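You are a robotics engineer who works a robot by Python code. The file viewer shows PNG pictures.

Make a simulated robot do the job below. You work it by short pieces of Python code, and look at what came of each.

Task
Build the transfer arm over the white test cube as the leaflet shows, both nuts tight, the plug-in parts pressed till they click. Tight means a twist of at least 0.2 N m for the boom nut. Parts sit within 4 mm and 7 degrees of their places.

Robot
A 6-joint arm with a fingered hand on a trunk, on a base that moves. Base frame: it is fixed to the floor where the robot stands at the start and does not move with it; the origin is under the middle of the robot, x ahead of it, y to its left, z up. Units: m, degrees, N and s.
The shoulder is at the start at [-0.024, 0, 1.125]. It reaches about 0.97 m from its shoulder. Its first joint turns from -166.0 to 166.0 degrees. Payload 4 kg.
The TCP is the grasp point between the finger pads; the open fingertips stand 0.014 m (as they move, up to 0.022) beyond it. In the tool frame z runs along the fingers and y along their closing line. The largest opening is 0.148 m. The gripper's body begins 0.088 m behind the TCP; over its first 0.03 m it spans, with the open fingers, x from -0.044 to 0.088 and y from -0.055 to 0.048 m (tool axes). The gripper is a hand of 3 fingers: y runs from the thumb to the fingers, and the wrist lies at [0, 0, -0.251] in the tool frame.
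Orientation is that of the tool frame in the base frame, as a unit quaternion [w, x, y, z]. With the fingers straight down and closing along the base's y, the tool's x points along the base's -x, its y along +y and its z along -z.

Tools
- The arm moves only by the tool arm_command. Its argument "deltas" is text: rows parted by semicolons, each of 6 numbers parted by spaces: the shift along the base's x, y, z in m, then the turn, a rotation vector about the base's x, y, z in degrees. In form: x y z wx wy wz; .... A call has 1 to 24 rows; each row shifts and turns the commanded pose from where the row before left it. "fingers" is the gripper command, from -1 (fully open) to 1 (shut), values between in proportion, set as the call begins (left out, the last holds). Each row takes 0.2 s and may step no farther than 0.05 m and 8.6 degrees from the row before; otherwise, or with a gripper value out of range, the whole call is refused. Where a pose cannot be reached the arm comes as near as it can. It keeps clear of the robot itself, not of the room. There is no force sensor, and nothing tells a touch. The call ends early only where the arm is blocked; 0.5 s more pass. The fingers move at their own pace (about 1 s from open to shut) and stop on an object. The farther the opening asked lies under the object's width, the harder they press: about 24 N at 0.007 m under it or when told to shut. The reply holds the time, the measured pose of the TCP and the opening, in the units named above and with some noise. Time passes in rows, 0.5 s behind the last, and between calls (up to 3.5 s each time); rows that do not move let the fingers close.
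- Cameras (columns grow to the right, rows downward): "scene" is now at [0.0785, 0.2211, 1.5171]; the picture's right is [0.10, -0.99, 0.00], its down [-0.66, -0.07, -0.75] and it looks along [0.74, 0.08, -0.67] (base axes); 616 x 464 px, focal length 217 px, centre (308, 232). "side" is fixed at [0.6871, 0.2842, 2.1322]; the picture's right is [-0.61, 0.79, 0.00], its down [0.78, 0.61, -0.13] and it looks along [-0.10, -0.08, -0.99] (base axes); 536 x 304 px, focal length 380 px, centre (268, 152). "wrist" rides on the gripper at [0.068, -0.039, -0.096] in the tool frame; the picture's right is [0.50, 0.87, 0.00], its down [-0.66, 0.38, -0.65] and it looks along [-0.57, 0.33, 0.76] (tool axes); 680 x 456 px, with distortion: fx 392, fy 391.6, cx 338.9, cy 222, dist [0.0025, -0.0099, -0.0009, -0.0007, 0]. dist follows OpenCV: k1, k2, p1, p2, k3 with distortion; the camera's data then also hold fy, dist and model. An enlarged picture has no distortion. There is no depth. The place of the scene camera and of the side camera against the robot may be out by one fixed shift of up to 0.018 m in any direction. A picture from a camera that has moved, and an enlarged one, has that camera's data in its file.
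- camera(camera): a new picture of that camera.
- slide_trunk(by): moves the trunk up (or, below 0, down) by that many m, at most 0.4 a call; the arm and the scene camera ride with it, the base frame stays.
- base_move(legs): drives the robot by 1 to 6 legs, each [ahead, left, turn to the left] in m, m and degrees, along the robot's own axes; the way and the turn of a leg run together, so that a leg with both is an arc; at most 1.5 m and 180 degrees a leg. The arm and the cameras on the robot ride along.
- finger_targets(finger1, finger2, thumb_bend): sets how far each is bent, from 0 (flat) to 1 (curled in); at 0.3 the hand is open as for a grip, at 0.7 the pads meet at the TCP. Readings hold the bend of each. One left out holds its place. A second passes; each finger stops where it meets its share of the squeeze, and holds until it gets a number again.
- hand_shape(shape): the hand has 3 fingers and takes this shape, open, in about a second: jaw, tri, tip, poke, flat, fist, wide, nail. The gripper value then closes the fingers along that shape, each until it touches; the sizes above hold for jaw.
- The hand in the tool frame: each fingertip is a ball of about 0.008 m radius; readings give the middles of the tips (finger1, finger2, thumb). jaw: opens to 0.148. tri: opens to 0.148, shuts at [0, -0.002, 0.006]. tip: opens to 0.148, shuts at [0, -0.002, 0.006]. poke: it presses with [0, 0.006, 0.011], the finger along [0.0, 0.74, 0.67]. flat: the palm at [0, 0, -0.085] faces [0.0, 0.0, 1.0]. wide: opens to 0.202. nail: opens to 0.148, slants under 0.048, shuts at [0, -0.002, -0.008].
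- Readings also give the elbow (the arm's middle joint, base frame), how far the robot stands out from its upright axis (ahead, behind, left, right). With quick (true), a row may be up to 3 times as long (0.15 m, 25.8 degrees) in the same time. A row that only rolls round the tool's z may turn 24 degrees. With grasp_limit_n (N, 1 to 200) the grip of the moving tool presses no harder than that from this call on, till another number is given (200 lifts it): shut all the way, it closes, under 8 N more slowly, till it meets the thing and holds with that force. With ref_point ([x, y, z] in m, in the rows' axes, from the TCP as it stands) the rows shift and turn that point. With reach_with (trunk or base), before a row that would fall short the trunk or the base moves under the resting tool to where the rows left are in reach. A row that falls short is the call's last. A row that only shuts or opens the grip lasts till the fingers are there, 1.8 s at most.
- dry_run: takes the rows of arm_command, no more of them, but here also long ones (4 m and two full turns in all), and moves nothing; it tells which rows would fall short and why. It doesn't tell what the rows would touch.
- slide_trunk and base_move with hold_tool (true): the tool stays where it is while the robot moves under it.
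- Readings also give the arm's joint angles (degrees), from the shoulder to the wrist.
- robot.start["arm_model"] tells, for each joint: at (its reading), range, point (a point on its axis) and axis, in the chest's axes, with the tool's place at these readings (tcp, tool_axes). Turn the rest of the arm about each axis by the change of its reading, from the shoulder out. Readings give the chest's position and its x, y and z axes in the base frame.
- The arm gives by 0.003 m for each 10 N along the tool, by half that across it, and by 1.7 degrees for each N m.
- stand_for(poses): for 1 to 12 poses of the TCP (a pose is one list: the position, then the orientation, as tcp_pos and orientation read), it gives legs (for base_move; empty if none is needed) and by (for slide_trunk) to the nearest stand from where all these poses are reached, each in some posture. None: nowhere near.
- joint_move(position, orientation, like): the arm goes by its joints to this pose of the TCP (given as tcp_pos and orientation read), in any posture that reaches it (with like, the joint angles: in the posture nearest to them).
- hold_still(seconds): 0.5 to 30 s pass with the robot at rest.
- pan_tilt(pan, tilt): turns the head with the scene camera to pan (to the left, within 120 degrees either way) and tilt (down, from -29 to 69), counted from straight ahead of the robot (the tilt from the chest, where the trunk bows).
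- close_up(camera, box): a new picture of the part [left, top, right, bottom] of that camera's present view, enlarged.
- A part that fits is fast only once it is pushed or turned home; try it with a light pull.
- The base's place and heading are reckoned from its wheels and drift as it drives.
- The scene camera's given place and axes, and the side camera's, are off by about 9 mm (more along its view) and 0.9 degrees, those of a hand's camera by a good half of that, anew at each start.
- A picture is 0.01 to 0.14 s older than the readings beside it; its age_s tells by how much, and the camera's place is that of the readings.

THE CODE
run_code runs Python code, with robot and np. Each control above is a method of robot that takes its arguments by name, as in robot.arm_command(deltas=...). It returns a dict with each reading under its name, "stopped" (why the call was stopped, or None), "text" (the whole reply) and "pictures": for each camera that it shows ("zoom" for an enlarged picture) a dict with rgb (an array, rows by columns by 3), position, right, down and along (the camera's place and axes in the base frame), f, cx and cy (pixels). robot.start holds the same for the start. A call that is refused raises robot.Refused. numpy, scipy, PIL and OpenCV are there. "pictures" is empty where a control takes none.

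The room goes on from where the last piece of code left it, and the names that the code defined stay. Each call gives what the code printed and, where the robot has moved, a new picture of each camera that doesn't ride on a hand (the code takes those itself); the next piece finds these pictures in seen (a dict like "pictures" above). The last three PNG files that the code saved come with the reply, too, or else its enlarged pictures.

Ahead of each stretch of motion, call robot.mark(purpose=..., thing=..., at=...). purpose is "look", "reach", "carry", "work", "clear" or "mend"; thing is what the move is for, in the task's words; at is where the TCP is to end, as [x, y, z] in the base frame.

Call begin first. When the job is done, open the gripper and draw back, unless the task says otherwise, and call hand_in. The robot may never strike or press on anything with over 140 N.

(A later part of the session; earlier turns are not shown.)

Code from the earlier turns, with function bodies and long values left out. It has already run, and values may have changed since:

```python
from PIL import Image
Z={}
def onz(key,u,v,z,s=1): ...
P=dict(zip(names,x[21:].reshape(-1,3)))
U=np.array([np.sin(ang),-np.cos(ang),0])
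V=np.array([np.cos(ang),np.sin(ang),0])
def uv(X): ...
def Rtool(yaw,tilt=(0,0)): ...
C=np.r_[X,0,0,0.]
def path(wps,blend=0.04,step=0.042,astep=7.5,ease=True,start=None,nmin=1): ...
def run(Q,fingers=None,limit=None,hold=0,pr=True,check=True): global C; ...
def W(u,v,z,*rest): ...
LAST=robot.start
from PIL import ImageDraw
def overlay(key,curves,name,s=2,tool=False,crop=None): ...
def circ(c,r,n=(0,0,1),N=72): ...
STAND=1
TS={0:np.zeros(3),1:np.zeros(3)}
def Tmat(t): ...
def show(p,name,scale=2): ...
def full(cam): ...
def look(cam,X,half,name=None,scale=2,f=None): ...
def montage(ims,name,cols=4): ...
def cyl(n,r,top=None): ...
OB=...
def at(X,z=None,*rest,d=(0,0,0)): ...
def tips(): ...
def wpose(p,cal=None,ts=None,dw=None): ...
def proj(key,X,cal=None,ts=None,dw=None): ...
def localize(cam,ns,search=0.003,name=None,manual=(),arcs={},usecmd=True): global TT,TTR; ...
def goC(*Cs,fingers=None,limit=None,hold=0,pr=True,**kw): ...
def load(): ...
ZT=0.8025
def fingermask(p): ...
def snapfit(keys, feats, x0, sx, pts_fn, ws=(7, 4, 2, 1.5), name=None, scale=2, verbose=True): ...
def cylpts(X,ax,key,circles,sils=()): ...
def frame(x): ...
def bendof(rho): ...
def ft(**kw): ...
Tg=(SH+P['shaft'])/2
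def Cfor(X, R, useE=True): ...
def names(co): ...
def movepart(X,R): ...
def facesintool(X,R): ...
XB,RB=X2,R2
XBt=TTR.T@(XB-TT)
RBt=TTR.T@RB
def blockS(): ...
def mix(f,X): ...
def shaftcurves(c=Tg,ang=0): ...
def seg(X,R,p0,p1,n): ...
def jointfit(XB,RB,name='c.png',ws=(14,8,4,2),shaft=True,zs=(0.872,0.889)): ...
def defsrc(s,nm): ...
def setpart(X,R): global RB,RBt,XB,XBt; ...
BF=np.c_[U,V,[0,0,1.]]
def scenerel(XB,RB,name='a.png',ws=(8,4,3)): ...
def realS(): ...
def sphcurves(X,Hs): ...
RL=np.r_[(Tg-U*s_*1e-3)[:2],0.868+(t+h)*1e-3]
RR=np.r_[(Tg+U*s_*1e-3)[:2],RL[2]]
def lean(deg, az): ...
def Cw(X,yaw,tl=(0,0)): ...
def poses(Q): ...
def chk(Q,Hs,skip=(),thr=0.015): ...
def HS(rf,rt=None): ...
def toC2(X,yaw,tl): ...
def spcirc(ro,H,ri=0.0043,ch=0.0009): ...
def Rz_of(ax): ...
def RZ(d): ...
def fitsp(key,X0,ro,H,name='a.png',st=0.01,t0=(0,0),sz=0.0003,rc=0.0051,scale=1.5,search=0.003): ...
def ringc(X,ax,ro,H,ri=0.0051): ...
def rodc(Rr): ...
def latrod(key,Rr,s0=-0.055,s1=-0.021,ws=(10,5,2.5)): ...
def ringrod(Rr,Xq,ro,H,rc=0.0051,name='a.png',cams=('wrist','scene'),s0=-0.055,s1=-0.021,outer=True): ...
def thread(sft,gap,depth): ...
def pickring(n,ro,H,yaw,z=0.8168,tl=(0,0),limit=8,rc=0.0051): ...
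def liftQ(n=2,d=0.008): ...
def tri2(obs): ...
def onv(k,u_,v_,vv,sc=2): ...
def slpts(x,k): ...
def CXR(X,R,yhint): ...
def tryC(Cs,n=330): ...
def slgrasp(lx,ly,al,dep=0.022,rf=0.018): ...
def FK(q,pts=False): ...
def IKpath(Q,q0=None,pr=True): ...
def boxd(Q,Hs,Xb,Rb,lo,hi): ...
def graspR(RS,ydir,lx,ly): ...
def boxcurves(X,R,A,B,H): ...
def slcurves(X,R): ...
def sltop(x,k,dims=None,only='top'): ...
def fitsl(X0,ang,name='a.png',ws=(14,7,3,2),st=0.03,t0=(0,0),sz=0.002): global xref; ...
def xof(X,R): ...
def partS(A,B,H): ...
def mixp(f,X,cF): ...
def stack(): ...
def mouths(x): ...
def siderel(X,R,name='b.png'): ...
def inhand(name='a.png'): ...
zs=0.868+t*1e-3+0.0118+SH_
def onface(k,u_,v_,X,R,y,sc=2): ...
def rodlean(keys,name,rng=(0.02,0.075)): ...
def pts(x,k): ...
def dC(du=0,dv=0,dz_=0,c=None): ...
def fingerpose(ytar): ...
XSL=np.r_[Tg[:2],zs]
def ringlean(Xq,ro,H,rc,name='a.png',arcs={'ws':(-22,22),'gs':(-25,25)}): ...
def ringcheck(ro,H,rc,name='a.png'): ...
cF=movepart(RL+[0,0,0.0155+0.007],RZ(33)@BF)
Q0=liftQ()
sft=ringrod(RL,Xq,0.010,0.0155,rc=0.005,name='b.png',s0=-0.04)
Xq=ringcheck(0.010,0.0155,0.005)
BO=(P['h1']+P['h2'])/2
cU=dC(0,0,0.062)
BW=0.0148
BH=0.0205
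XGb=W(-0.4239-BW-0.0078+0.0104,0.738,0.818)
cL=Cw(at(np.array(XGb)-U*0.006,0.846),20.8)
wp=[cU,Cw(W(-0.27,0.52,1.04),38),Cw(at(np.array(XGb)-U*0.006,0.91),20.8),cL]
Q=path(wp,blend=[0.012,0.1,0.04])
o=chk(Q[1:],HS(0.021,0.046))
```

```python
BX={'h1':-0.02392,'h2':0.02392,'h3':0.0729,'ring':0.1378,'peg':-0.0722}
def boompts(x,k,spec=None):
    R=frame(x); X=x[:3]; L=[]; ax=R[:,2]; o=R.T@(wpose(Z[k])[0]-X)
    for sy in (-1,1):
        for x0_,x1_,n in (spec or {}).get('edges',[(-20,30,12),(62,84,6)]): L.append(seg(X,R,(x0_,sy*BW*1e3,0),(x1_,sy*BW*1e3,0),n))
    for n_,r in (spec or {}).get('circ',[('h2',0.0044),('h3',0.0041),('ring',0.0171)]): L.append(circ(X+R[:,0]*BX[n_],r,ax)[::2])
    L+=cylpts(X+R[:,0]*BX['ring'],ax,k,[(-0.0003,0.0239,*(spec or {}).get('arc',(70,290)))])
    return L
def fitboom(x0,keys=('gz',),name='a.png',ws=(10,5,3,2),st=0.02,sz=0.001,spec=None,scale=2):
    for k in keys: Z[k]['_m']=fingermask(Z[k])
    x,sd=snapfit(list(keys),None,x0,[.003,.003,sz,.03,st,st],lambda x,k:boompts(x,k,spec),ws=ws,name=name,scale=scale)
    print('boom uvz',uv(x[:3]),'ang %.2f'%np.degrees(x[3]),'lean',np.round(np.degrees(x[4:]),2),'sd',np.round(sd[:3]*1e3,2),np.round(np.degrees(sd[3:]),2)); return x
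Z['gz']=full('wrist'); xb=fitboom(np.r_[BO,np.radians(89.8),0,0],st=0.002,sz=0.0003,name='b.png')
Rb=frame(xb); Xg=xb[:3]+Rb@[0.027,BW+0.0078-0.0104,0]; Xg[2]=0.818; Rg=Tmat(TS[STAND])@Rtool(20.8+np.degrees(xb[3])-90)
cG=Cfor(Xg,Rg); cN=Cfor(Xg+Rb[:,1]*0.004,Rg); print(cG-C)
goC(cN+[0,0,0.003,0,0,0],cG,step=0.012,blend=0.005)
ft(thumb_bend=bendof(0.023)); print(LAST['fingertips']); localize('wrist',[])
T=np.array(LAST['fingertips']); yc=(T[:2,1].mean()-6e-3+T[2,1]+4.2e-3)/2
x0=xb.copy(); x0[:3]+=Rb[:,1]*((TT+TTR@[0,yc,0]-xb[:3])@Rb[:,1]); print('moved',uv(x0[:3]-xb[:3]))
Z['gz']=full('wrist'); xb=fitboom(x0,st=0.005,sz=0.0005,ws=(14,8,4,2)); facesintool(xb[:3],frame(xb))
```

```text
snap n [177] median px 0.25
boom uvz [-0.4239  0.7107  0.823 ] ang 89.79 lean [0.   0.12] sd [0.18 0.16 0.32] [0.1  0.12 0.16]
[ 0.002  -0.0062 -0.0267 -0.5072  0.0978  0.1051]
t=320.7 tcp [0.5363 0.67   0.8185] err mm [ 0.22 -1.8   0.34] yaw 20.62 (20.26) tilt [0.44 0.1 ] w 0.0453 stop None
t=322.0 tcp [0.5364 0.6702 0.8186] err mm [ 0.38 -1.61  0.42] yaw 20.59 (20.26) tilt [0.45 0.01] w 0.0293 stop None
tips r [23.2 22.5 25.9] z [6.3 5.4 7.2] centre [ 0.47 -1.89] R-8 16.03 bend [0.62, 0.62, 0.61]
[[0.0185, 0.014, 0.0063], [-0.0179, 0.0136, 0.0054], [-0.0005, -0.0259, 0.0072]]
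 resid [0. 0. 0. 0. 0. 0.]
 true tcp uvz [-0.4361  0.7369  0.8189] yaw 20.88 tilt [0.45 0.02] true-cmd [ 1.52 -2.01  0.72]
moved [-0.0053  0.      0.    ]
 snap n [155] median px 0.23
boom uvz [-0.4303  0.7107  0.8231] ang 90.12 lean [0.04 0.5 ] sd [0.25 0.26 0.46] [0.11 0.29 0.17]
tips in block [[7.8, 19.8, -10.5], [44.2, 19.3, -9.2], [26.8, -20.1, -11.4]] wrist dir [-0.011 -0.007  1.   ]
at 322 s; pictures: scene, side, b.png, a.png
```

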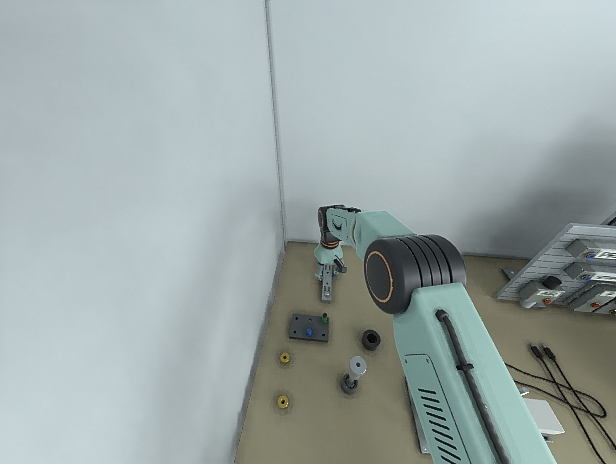

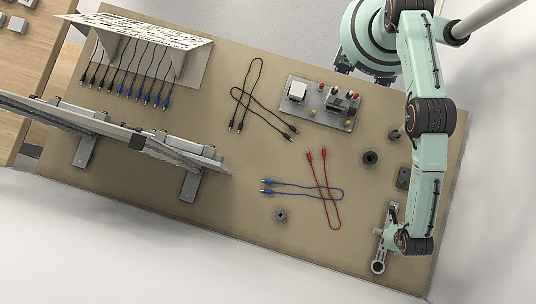

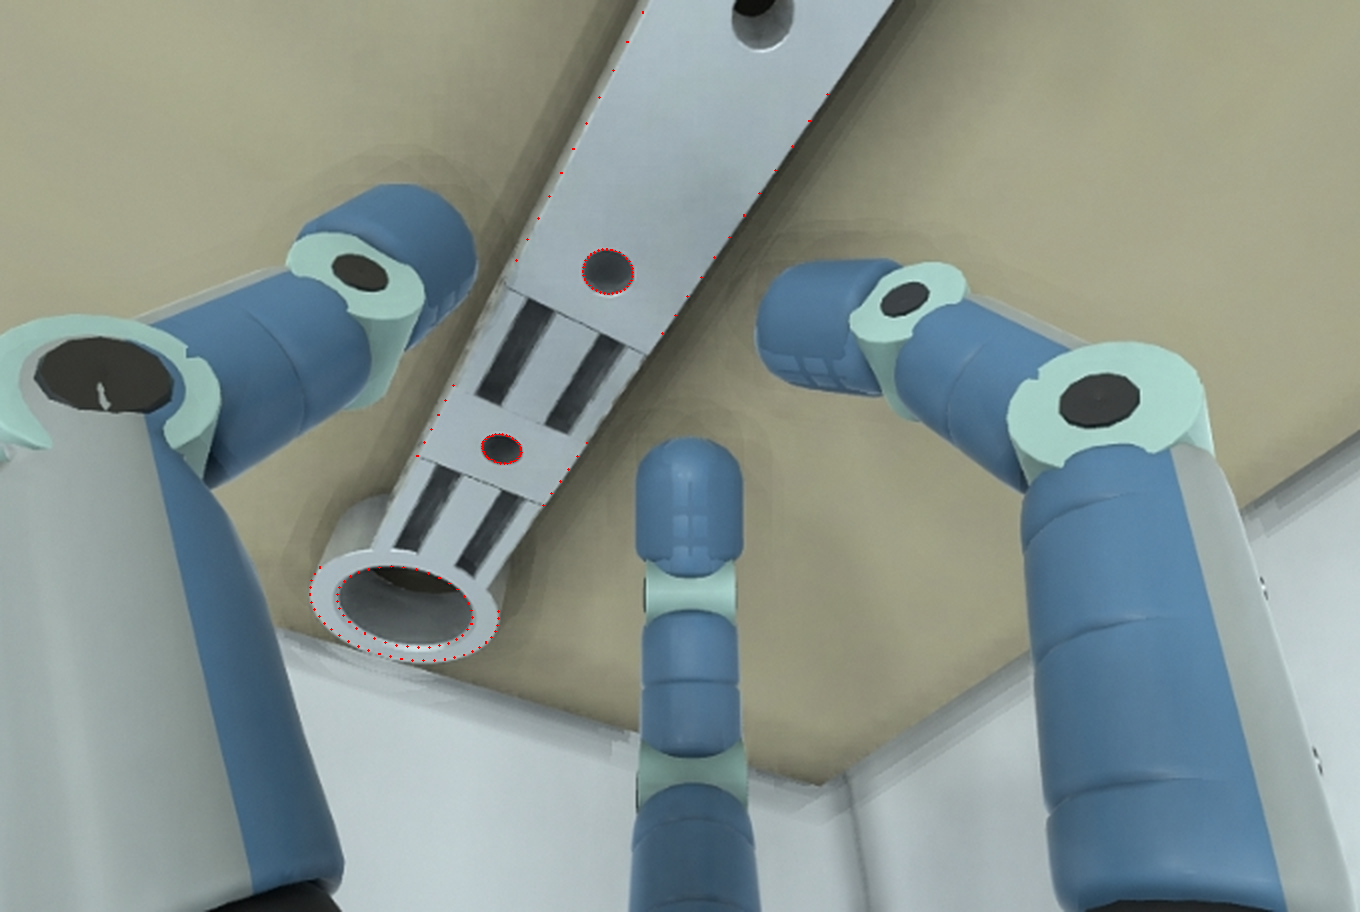

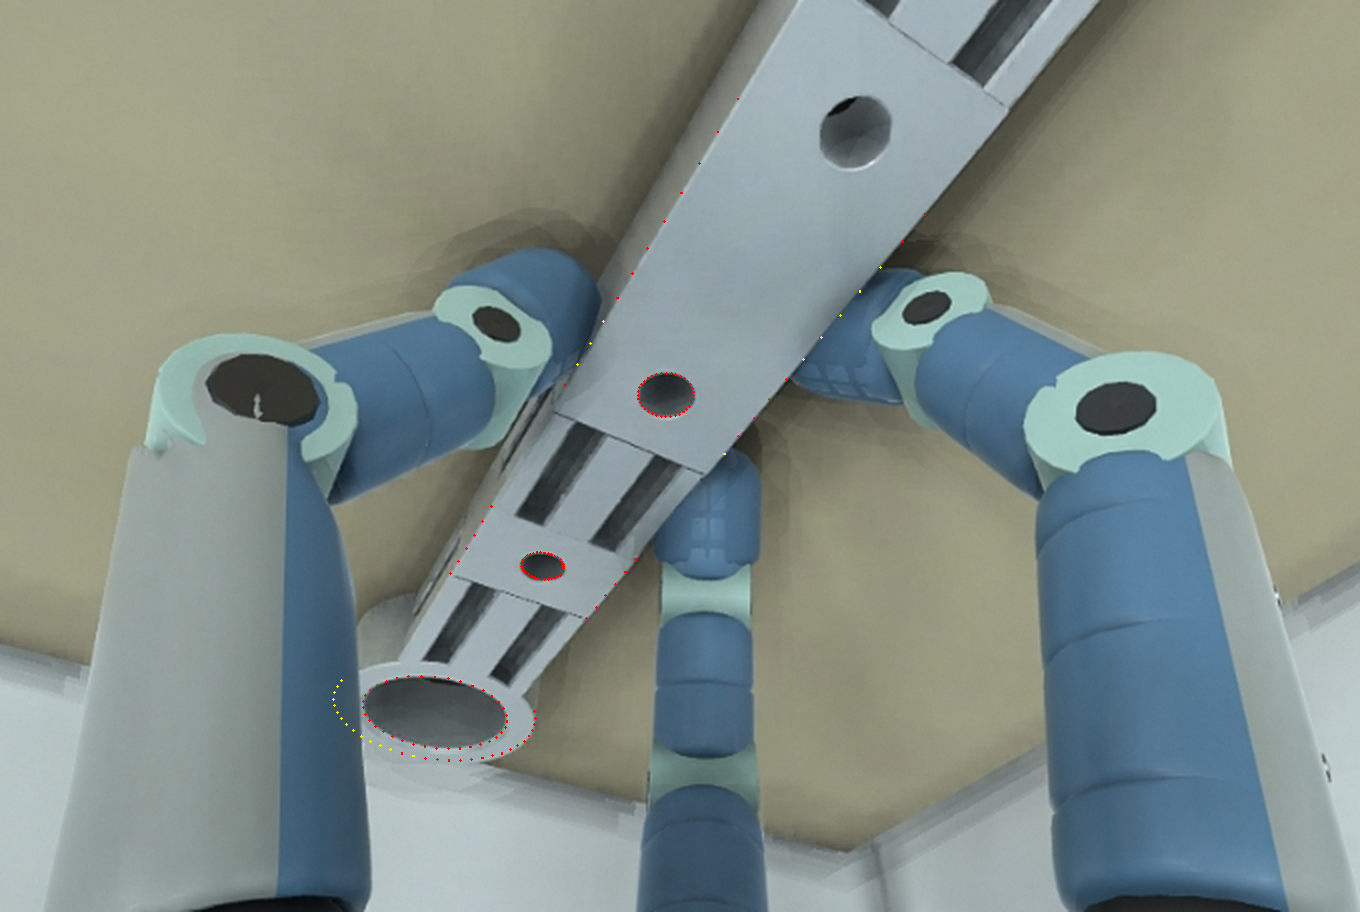

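```python
SP={'circ':[('h1',0.0044),('h2',0.0044),('h3',0.0041),('ring',0.0171)],'edges':[(-33,30,16),(62,84,6)]}
Z['gz']=full('wrist'); xb=fitboom(xb,st=0.003,sz=0.0004,ws=(4,2),spec=SP,name=None)
setpart(xb[:3].copy(),frame(xb))
XT=np.r_[Tg[:2],RL[2]+BH+0.008]; cF=movepart(XT,BF); print(cF)
robot.mark(purpose='carry',thing='boom',at=[float(cF[0]),float(cF[1]),float(cF[2]-0.045)])
run(liftQ(3,0.007)); tips()
def boomhand(name='a.png',ws=(12,7,3,2),lm=[],**kw):
    localize('wrist',lm); Xq,Rq=TT+TTR@XBt,TTR@RBt; x1=xof(Xq,Rq); Z['gz']=full('wrist')
    xb=fitboom(x1,ws=ws,spec=SP,name=name,st=0.03,sz=0.002,**kw); print(' moved in hand',np.round(uv(xb[:3]-Xq)*1e3,2),np.round(np.degrees(xb[3:]-x1[3:]),2)); return xb,x1
xb,x1=boomhand('b.png'); assert np.abs(np.degrees(xb[3:]-x1[3:])).max()<4
setpart(xb[:3].copy(),frame(xb)); cF=movepart(XT,BF); OB.pop('boom')
def boomS():
    S=np.array([[x_,y_,z_,0.0005] for x_ in np.linspace(-0.087,0.12,22) for y_ in (-BW,0,BW) for z_ in (0,-BH)]+[[BX['ring']+0.024*np.cos(q),0.024*np.sin(q),-BH,0.0005] for q in np.arange(12)*np.pi/6]); return np.c_[XBt+S[:,:3]@RBt.T,S[:,3]]
wp=[mixp(0.08,XB+[0,0,0.08]-0.02*V,cF),mixp(0.5,W(-0.27,0.53,1.05),cF),mixp(0.92,W(-0.14,0.378,1.085),cF),cF]
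Q=path(wp,blend=[0.04,0.1,0.025],step=0.036,astep=6.5); o=chk(Q,HS(0.024),thr=0.03); o2=chk(Q,boomS(),thr=0.03); IKpath(np.vstack([Q,cF-[0,0,0.05,0,0,0]]))
assert min(o.values())>6 and min(o2.values())>5
run(Q); tips(); xb,x1=boomhand('a.png')
def boomcurves(X,R):
    L=[X+np.array([[-0.087,-BW,z],[0.12,-BW,z],[0.12,BW,z],[-0.087,BW,z],[-0.087,-BW,z]])@R.T for z in (0,-BH)]
    return L+[circ(X+R[:,0]*BX[n_],r,R[:,2]) for n_,r in SP['circ']]
Z['gs']=look('scene',XT-[0,0,0.03],0.07); overlay('gs',boomcurves(xb[:3],frame(xb))+[(l,'cyan') for l in slcurves(XSL,BF)],'c.png',2)
```

```text
snap n [199] median px 0.23
boom uvz [-0.4303  0.7108  0.823 ] ang 90.13 lean [0.04 0.49] sd [0.09 0.13 0.24] [0.08 0.17 0.11]
[  0.3063   0.2335   1.0505 -69.8737  -0.5167  -0.2817]
t=322.9 tcp [0.5388 0.6699 0.8403] err mm [ 2.78 -1.87  1.13] yaw 20.50 (20.26) tilt [0.46 0.13] w 0.0293 stop None
tips r [22.4 23.2 25.9] z [6.7 7.2 7.2] centre [-0.47 -1.9 ] R-8 16.0 bend [0.62, 0.62, 0.61]
 resid [ 0. -0.  0.  0.  0.  0.]
 true tcp uvz [-0.436   0.7377  0.84  ] yaw 20.79 tilt [0.46 0.13] true-cmd [ 2.26 -1.8   0.89]
 snap n [194] median px 0.22
boom uvz [-0.4296  0.7115  0.8436] ang 90.14 lean [-1.73  0.32] sd [0.1  0.17 0.36] [0.09 0.76 0.16]
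 moved in hand [ 0.7  -0.06 -0.68] [ 0.09 -1.82 -0.27]
19 rows; near {'rodL': 28.6, 'rodR': 16.1, 'table': 24.2}
19 rows; near {'rodL': 7.8, 'rodR': 7.8, 'table': 18.5}
 min [-18. -17.  57.  -3.  48. -71.] max [ 31.  52. 135.   7.  64. -34.   0.] end [ 30. -13. 135.   7.  48. -34.]
t=327.0 tcp [0.3092 0.2304 1.0539] err mm [ 2.88 -3.16  2.85] yaw -69.74 (-69.88) tilt [ 0.36 -2.23] w 0.0292 stop None
tips r [22.4 23.2 25.9] z [6.7 7.2 7.2] centre [-0.47 -1.9 ] R-8 16.0 bend [0.62, 0.62, 0.61]
 resid [0. 0. 0. 0. 0. 0.]
 true tcp uvz [-0.1052  0.3687  1.0528] yaw -69.46 tilt [ 0.37 -2.23] true-cmd [ 2.3  -2.67  1.78]
 snap n [198] median px 0.27
boom uvz [-0.1306  0.3627  1.0548] ang -0.42 lean [-0.57 -0.62] sd [0.23 0.12 0.41] [0.12 0.19 0.82]
 moved in hand [ 0.82  0.41 -1.16] [-0.3  -0.49 -0.61]
at 327 s; pictures: scene, side, b.png, a.png, c.png
```

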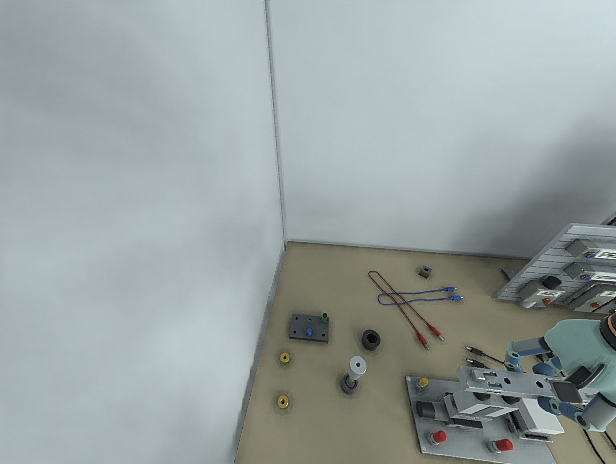

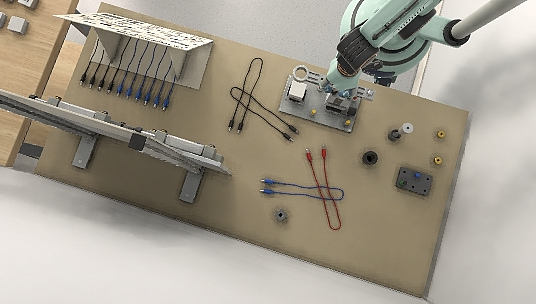

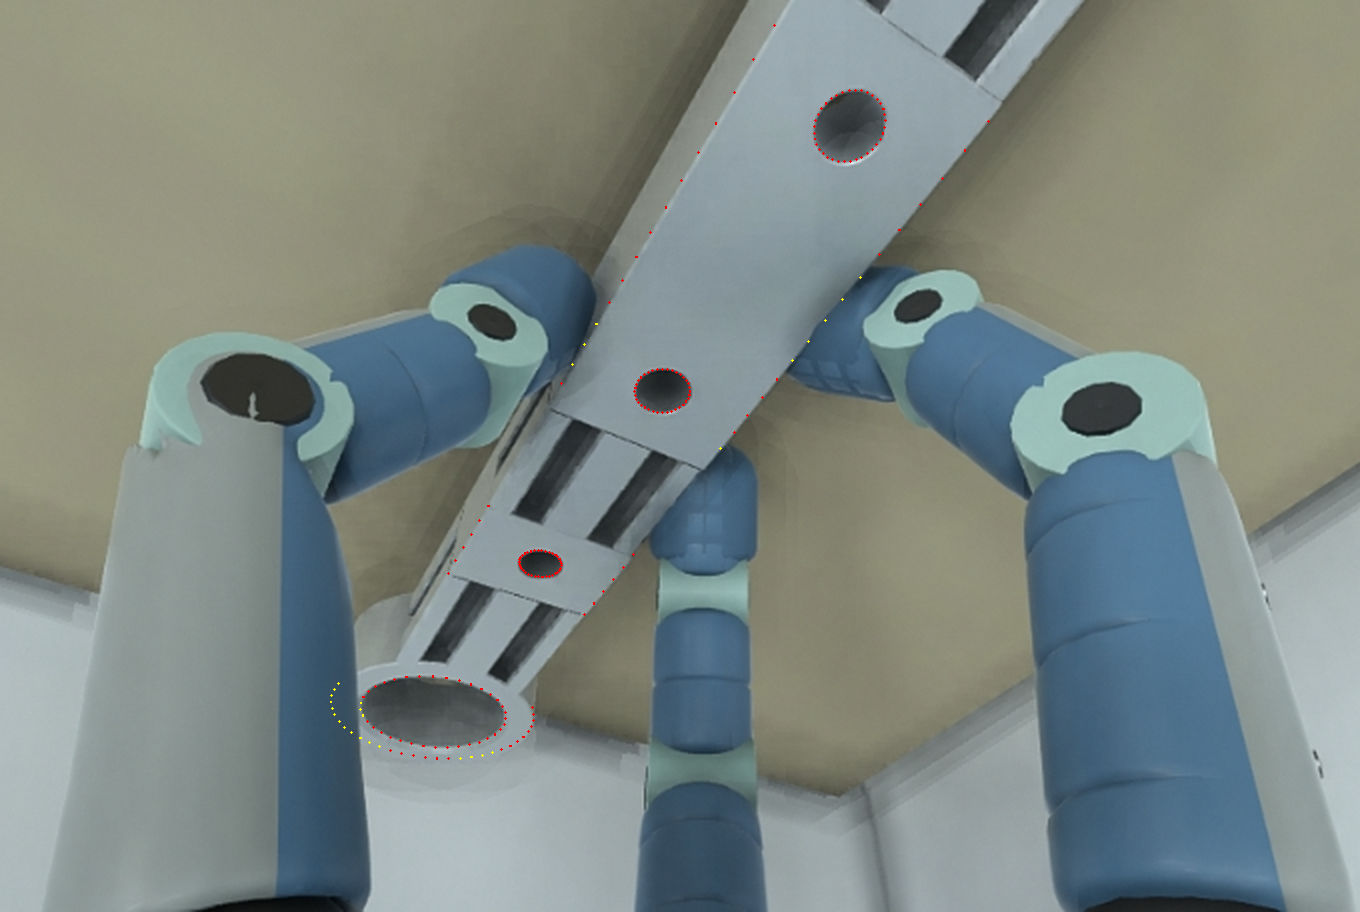

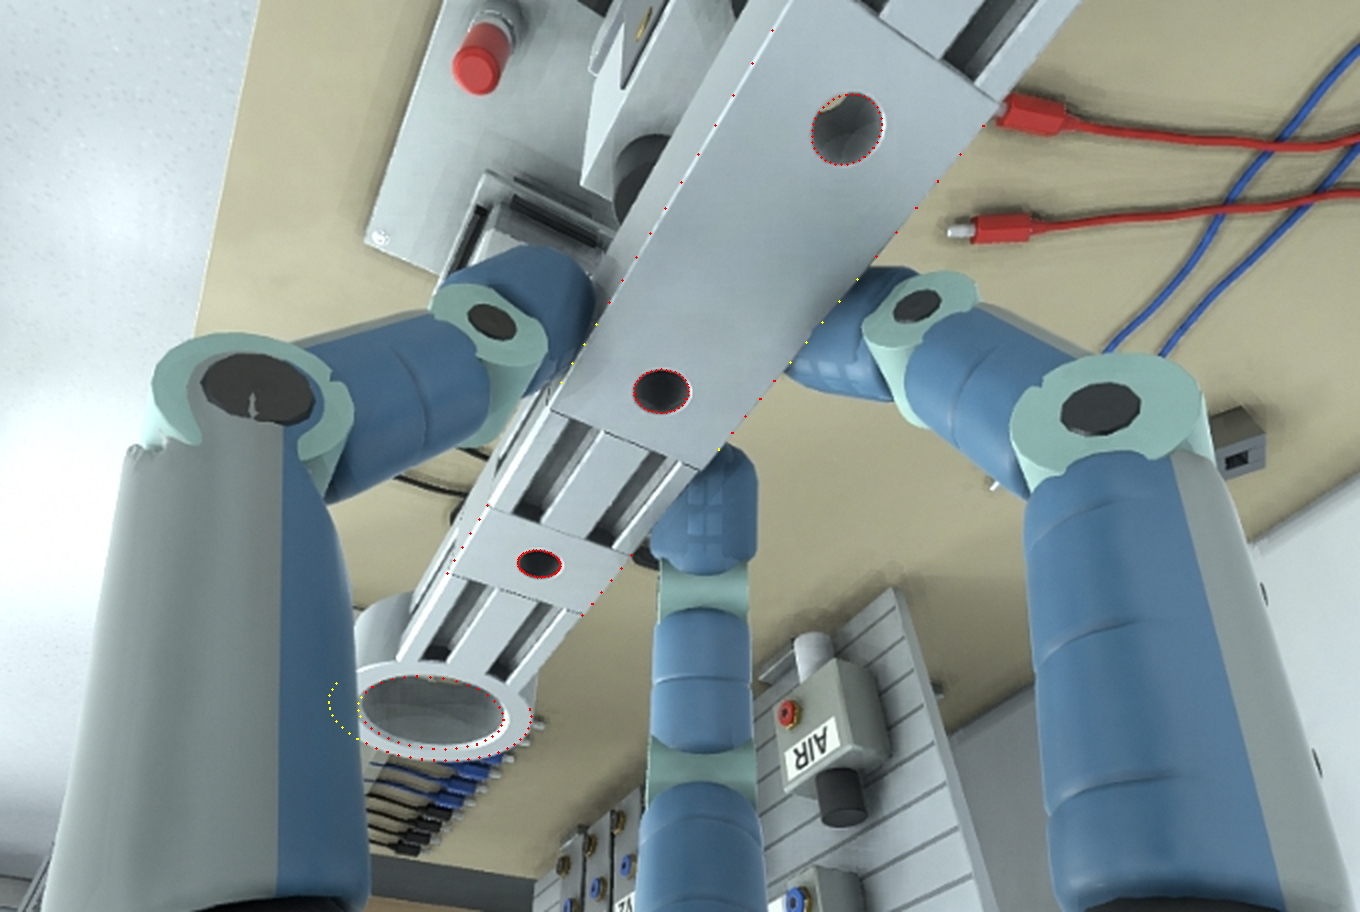

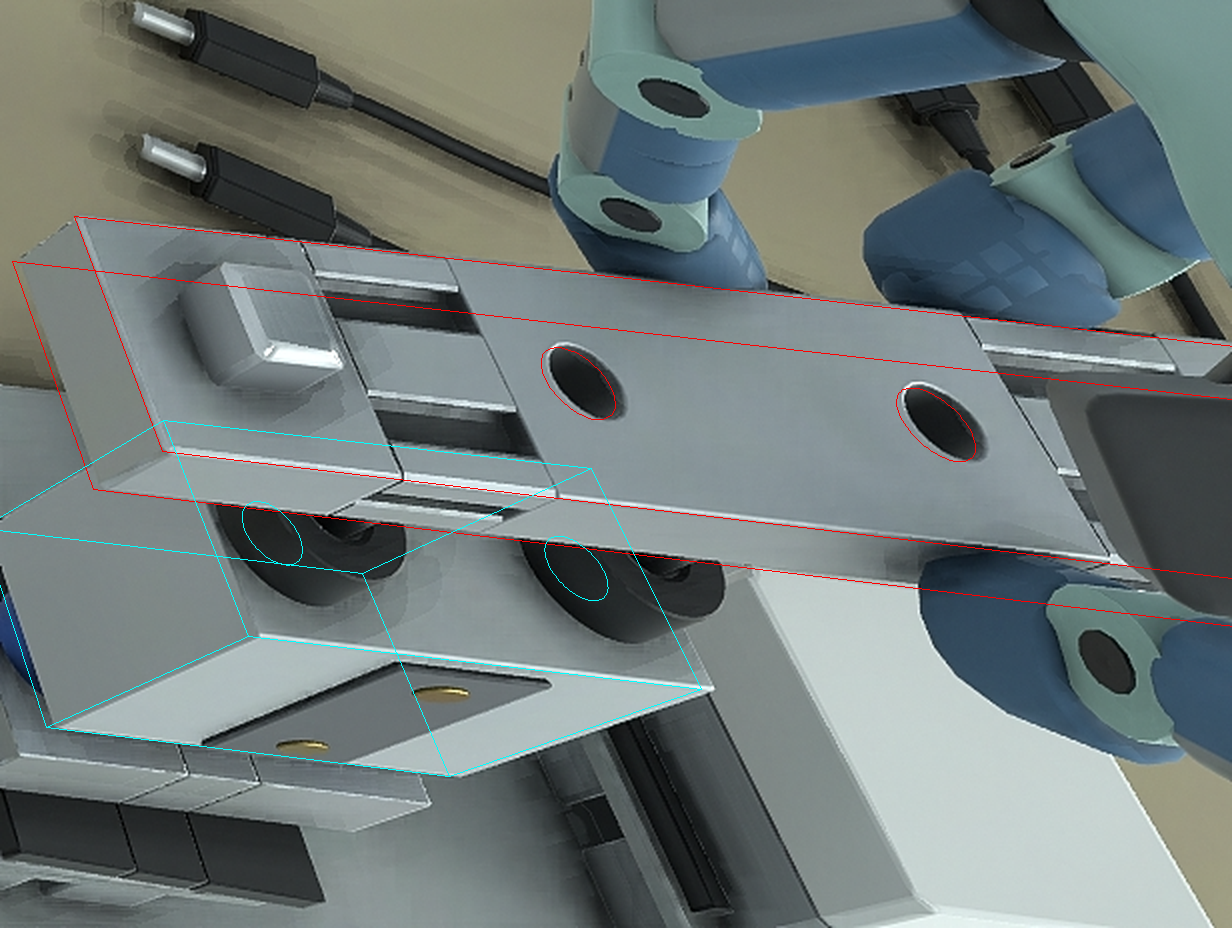

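```python
def boomjoint(x0,name='a.png',ws=(12,7,4,2)):
    Z['gz']=full('wrist'); Z['gs']=look('scene',x0[:3]-0.02*U-[0,0,0.01],0.055); Z['gd']=look('side',x0[:3]+0.03*U-[0,0,0.02],0.085)
    Z['gd']['_m']=fingermask(Z['gd'])
    def pts(x,k):
        R=frame(x); X=x[:3]; w_=BW*1e3; H_=BH*1e3
        if k=='gz': return [l-x[6:9] for l in boompts(x,k,SP)]
        if k=='gs':
            L=[seg(X,R,p0,p1,n) for p0,p1,n in [((-84,-w_,0),(20,-w_,0),20),((-84,w_,0),(-18,w_,0),12),((-84,-w_,-H_),(10,-w_,-H_),20)]]
            return L+[circ(X+R[:,0]*BX[n_],0.0045,R[:,2])[::2] for n_ in ('h1','h2')]
        X=X-0.0003*U-0.0002*V
        L=[seg(X,R,p0,p1,n) for p0,p1,n in [((-84,-w_,0),(-60,-w_,0),6),((-84,w_,0),(-45,w_,0),8),((85,-w_,0),(115,-w_,0),6),((85,w_,0),(115,w_,0),6)]]
        return L+[circ(X+R[:,0]*BX['ring'],0.0173,R[:,2])[::2]]+cylpts(X+R[:,0]*BX['ring'],R[:,2],k,[(-0.0003,0.0239,90,220)])
    x,sd=snapfit(['gz','gs','gd'],None,np.r_[x0,0,0,0],[.003,.003,.002,.02,.02,.02,.001,.001,.001],pts,ws=ws,name=None)
    ims=[]
    for k in ['gz','gs','gd']:
        im=Image.fromarray(Z[k]['rgb']); d=ImageDraw.Draw(im)
        for q in np.vstack([proj(k,l) for l in pts(x,k)]): d.ellipse([q[0]-1.,q[1]-1.,q[0]+.5,q[1]+.5],fill='red')
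        ims.append(im)
    montage(ims,name,2); R=frame(x)
    print('ang %.2f'%np.degrees(x[3]),'lean',np.round(np.degrees(x[4:6]),2),'camoff',np.round(uv(x[6:9])*1e3,2),'sd',np.round(sd[:3]*1e3,2),np.round(np.degrees(sd[3:6]),2))
    for n_,Rr in (('h1',RL),('h2',RR)): print(' mouth',n_,np.round(uv(x[:3]+R@[BX[n_],0,-BH]-Rr)*1e3,2))
    return x[:6]
xb=boomjoint(xb)
```

```text
snap n [199, 126, 79] median px 0.28
ang -0.29 lean [-0.48 -1.21] camoff [0.95 0.23 0.62] sd [0.09 0.11 0.16] [0.04 0.09 0.2 ]
 mouth h1 [2.73 0.91 8.19]
 mouth h2 [2.73 0.66 8.59]
at 327 s; pictures: a.png
```

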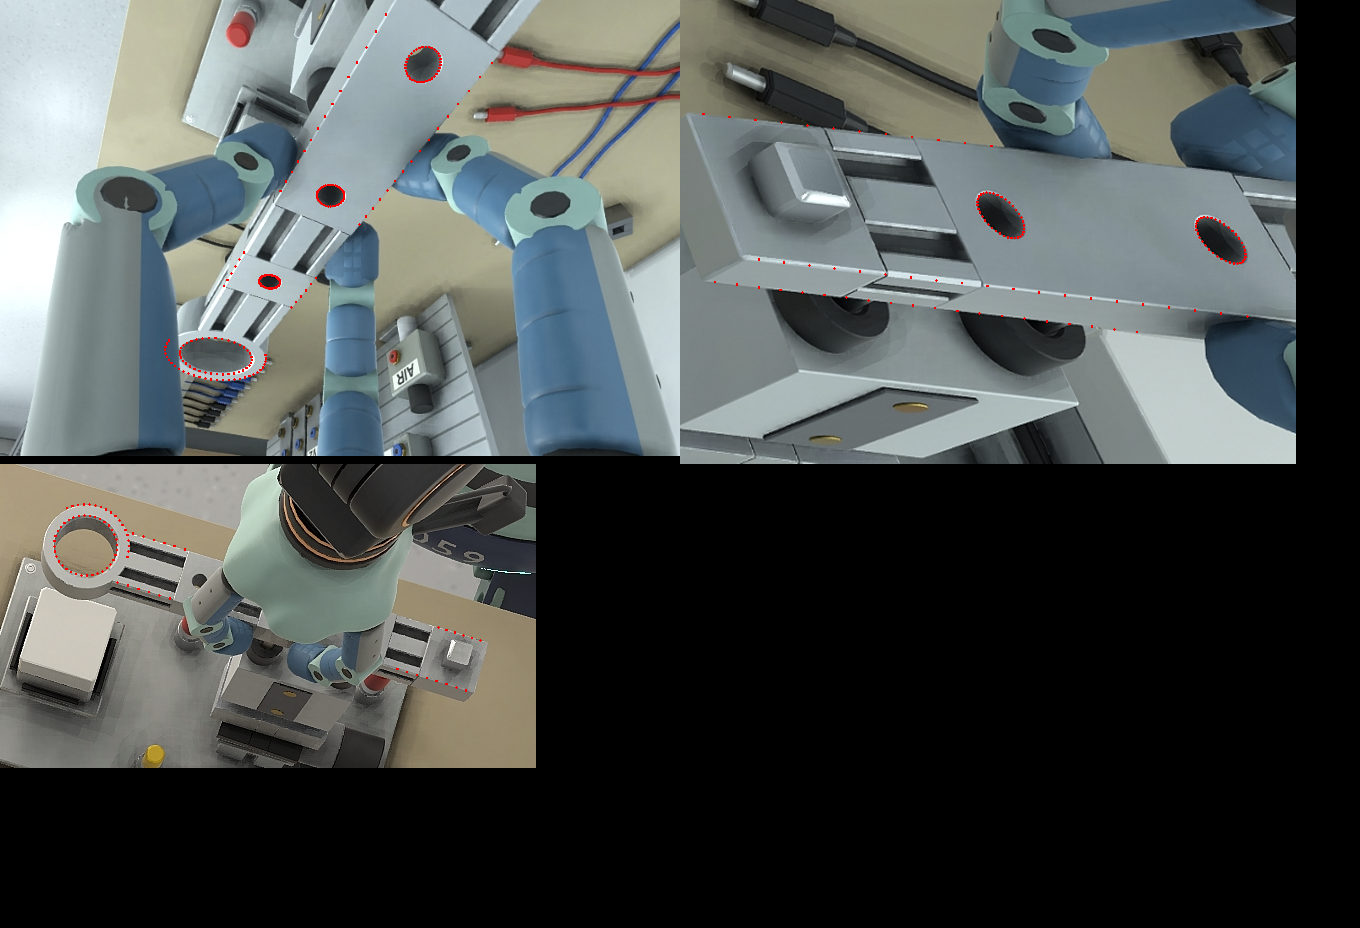

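```python
setpart(xb[:3].copy(),frame(xb))
c1=movepart(np.r_[Tg[:2],RL[2]+BH+0.0028],BF); print(c1-C)
goC(c1,step=0.005); localize('wrist',[]); xb=boomjoint(xof(TT+TTR@XBt,TTR@RBt),ws=(8,5,3,2))
```

```text
[-0.0012  0.0023 -0.0059  0.2928  0.024   1.3039]
t=327.8 tcp [0.3075 0.2336 1.046 ] err mm [ 2.35 -2.31  0.83] yaw -69.40 (-69.58) tilt [ 0.19 -0.88] w 0.0292 stop None
 resid [0. 0. 0. 0. 0. 0.]
 true tcp uvz [-0.1081  0.3688  1.0461] yaw -69.12 tilt [ 0.2  -0.88] true-cmd [ 2.57 -2.27  0.97]
 snap n [199, 126, 79] median px 0.29
ang 0.14 lean [-0.17 -0.15] camoff [ 1.15  0.4  -0.1 ] sd [0.11 0.13 0.2 ] [0.04 0.09 0.19]
 mouth h1 [-0.03  0.47  1.14]
 mouth h2 [-0.03  0.58  1.29]
at 328 s; pictures: scene, side, a.png
```

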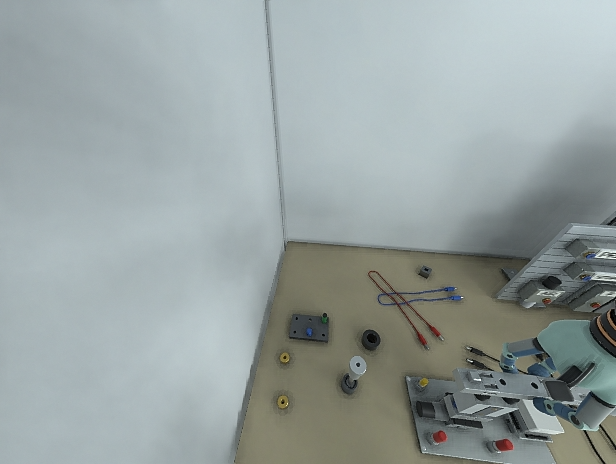

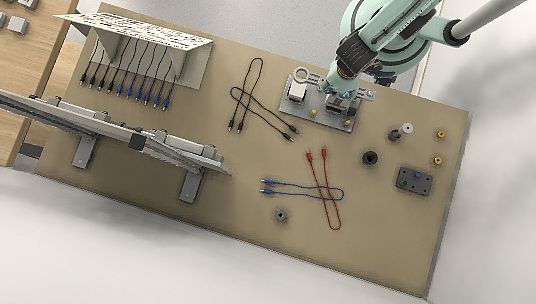

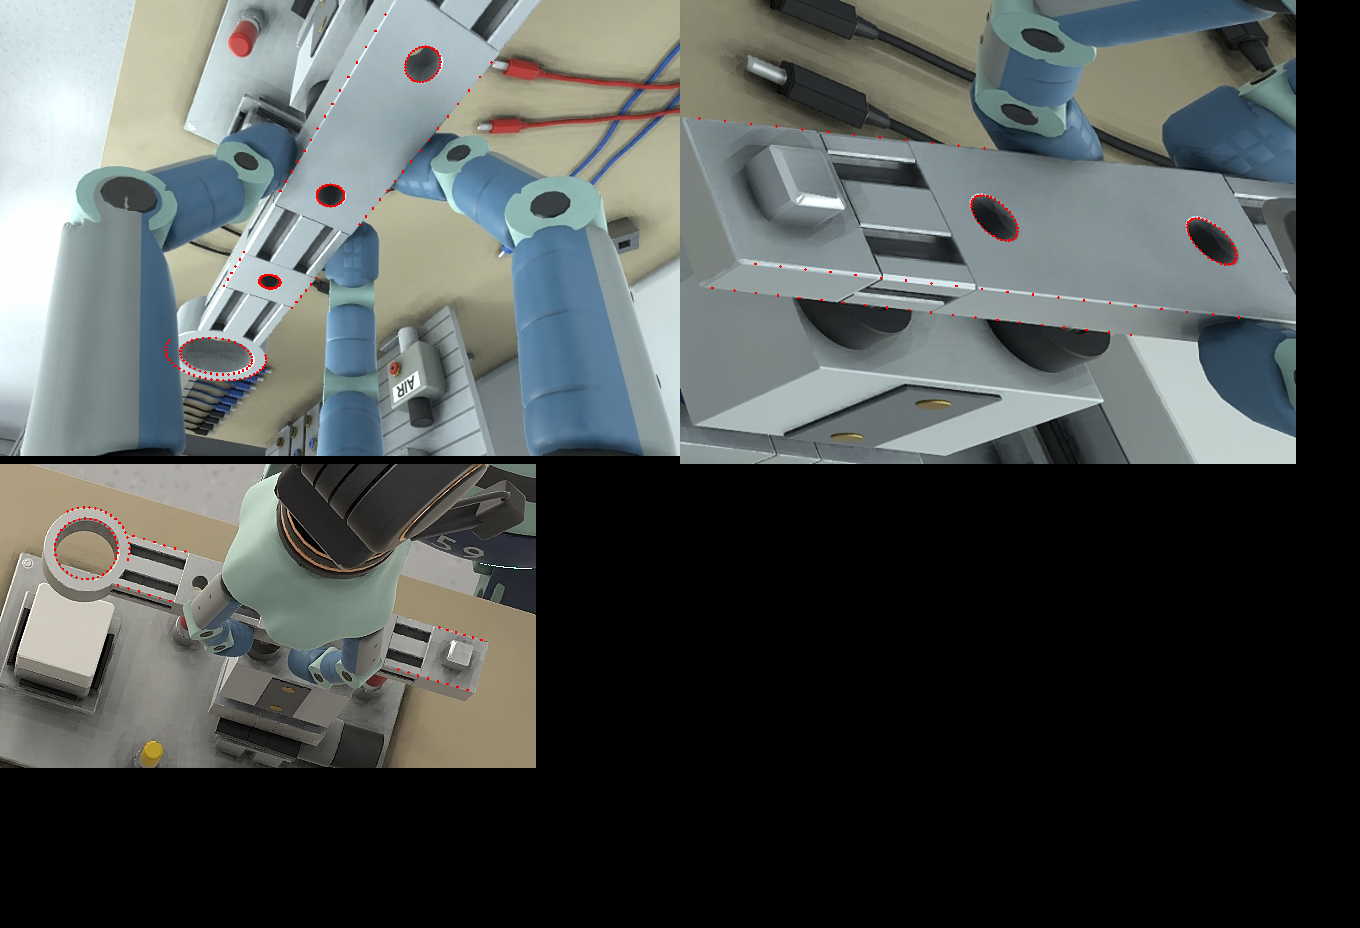

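```python
localize('wrist',[]); Z['gz']=full('wrist'); xw=fitboom(xb,ws=(6,3,2),spec=SP,name=None,st=0.01,sz=0.001); setpart(xw[:3].copy(),frame(xw))
c1=dC(0,-0.0005,0); run(np.array([C,dC(0,0,-0.0007,c1),dC(0,0,-0.003,c1),dC(0,0,-0.0055,c1)])); tips()
x2,x1=boomhand(None,ws=(8,5,3,2))
assert abs(x2[2]-x1[2])<0.0015 and abs(np.degrees(x2[4]-x1[4]))<1.0
goC(dC(0,0,-0.012),step=0.005); tips(); localize('wrist',[]); xb=boomjoint(xof(TT+TTR@XBt,TTR@RBt),ws=(8,5,3,2))
Z['z1']=look('wrist',at(RL,1.03),0.012); Z['z2']=look('wrist',at(RR,1.03),0.012); Z['z3']=look('scene',at(Tg,1.03),0.03)
montage([Image.fromarray(Z[k]['rgb']) for k in ('z1','z2','z3')],'b.png',2)
```

```text
resid [0. 0. 0. 0. 0. 0.]
 true tcp uvz [-0.1081  0.3688  1.0461] yaw -69.12 tilt [ 0.2  -0.88] true-cmd [ 2.57 -2.27  0.97]
 snap n [199] median px 0.21
boom uvz [-0.1335  0.3626  1.0485] ang 0.03 lean [-0.13 -0.02] sd [0.2  0.11 0.37] [0.11 0.18 0.54]
t=328.8 tcp [0.3063 0.2319 1.0409] err mm [ 1.64 -3.81  1.26] yaw -69.34 (-69.58) tilt [ 0.17 -0.99] w 0.0292 stop None
tips r [22.4 23.2 25.9] z [6.7 7.2 7.2] centre [-0.47 -1.9 ] R-8 16.0 bend [0.62, 0.62, 0.61]
 resid [0. 0. 0. 0. 0. 0.]
 true tcp uvz [-0.1077  0.3674  1.0408] yaw -69.05 tilt [ 0.17 -0.99] true-cmd [ 1.91 -2.93  1.13]
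 snap n [199] median px 0.23
boom uvz [-0.1332  0.3611  1.0435] ang 0.12 lean [ 0.07 -0.22] sd [0.18 0.1  0.37] [0.11 0.2  0.68]
 moved in hand [-0.1  -0.14  0.34] [ 0.03  0.26 -0.11]
t=329.8 tcp [0.3072 0.2315 1.0294] err mm [ 2.5  -4.15  1.8 ] yaw -69.43 (-69.58) tilt [ 0.08 -0.95] w 0.0292 stop None
tips r [22.4 23.2 25.9] z [6.7 7.2 7.2] centre [-0.47 -1.9 ] R-8 16.0 bend [0.62, 0.62, 0.61]
 resid [-0.  0. -0.  0.  0.  0.]
 true tcp uvz [-0.1072  0.368   1.0287] yaw -69.14 tilt [ 0.08 -0.95] true-cmd [ 2.64 -3.26  1.08]
 snap n [199, 126, 79] median px 0.26
ang 0.07 lean [-0.21 -0.24] camoff [ 0.49  0.64 -0.19] sd [0.09 0.11 0.17] [0.04 0.09 0.19]
 mouth h1 [  0.22  -0.08 -16.3 ]
 mouth h2 [  0.22  -0.02 -16.12]
at 330 s; pictures: scene, side, a.png, b.png
```

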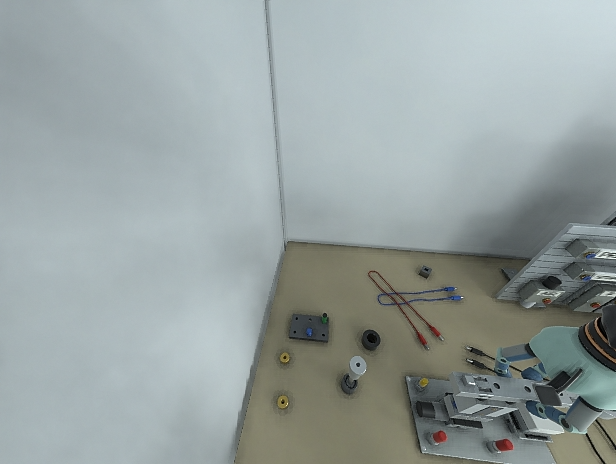

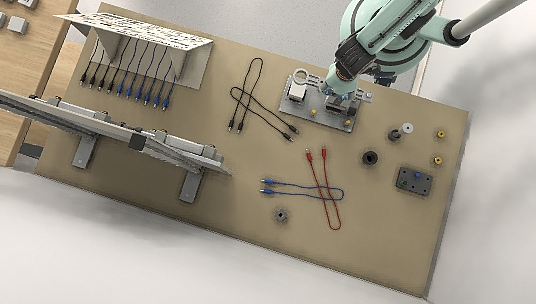

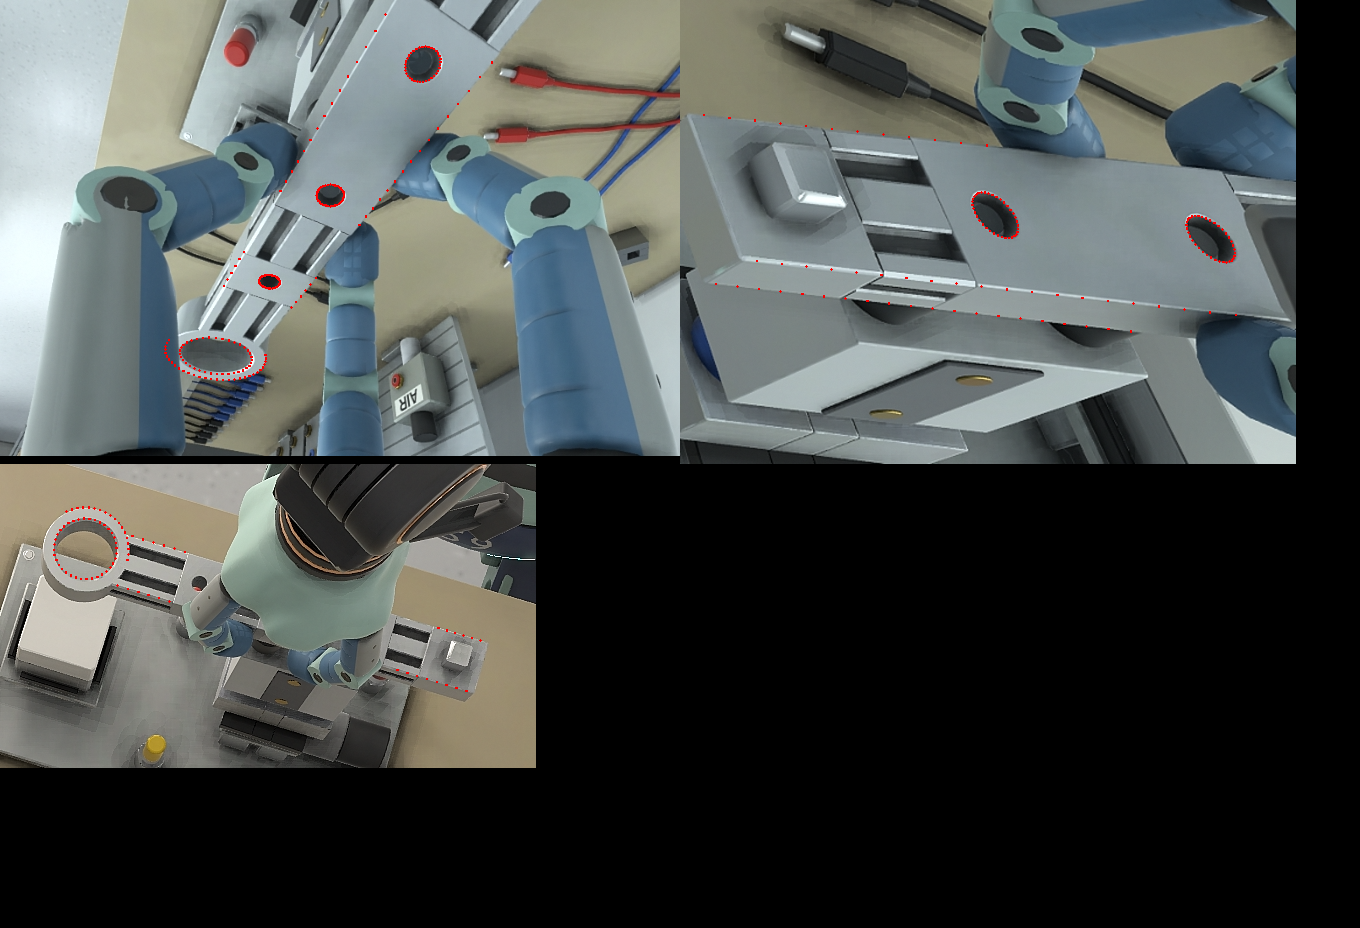

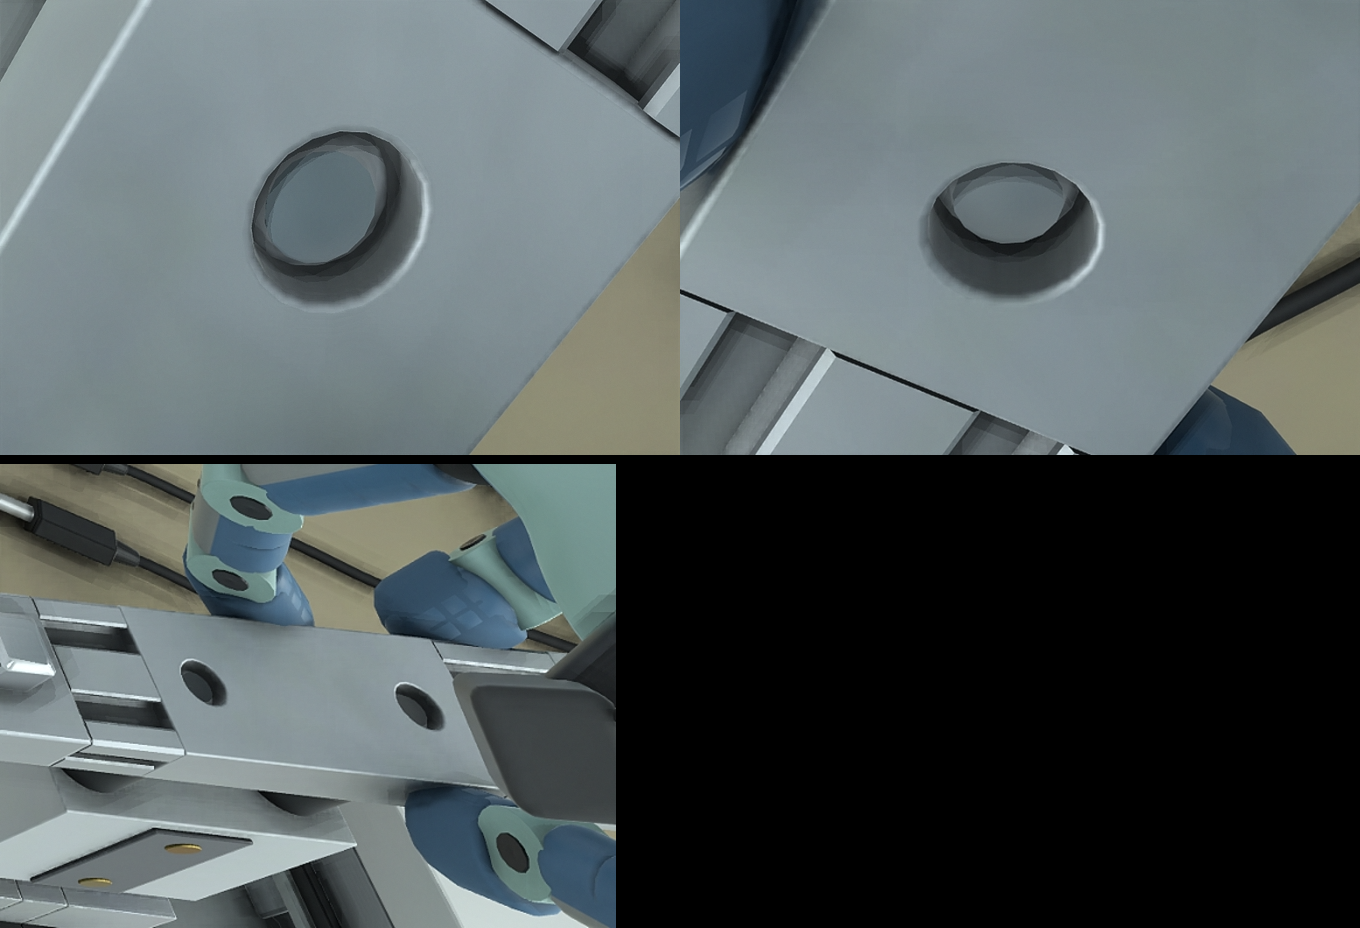

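```python
run(np.array([C]+[dC(-0.0002,0,-d) for d in (0.0012,0.0024,0.0036,0.005,0.0065)])); tips()
x2,x1=boomhand(None,ws=(8,5,3,2))
assert abs(x2[2]-x1[2])<0.0013 and abs(np.degrees(x2[4]-x1[4]))<1.0
zb=0.9750+0.0155+BH; d=(xb[2]-0.0065)-zb+0.0008; print(d)
goC(dC(0,0,-d),step=0.005); tips(); x2,x1=boomhand('b.png',ws=(8,5,3,2)); load()
Z['z3']=look('side',at(Tg,1.0),0.1,'a.png',2)
```

```text
t=331.0 tcp [0.3064 0.2316 1.0249] err mm [ 1.75 -4.27  3.73] yaw -69.44 (-69.58) tilt [ 0.06 -1.06] w 0.029 stop None
tips r [22.4 23.2 25.9] z [6.7 7.2 7.2] centre [-0.47 -1.9 ] R-8 16.0 bend [0.62, 0.62, 0.61]
 resid [ 0. -0.  0.  0.  0.  0.]
 true tcp uvz [-0.1076  0.3677  1.0237] yaw -69.15 tilt [ 0.07 -1.06] true-cmd [ 2.3  -3.12  2.52]
 snap n [199] median px 0.27
boom uvz [-0.1331  0.3615  1.027 ] ang -0.04 lean [ 0.25 -0.58] sd [0.2  0.12 0.42] [0.11 0.23 0.76]
 moved in hand [-0.06 -0.05  1.01] [-0.04  0.57 -0.45]
0.014237635812558968
t=332.5 tcp [0.3081 0.232  1.0087] err mm [ 3.52 -3.88  1.76] yaw -69.55 (-69.58) tilt [ 0.13 -0.92] w 0.0156 stop None
tips r [21.9 20.8 17.9] z [5.  4.2 4.1] centre [0.61 3.01] R-8 12.91 bend [0.64, 0.64, 0.63]
 resid [ 0. -0.  0.  0.  0.  0.]
 true tcp uvz [-0.1078  0.3684  1.008 ] yaw -69.26 tilt [ 0.14 -0.91] true-cmd [ 2.89 -2.75  1.1 ]
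 snap n [101] median px 0.63
boom uvz [-0.1344  0.3637  1.0132] ang -0.72 lean [0.57 0.36] sd [0.3  0.18 0.72] [0.19 0.34 1.2 ]
 moved in hand [-1.21  1.38  2.75] [-0.61  0.77  0.38]
z give mm -0.0 (~-0 N)
at 333 s; pictures: scene, side, b.png, a.png
```

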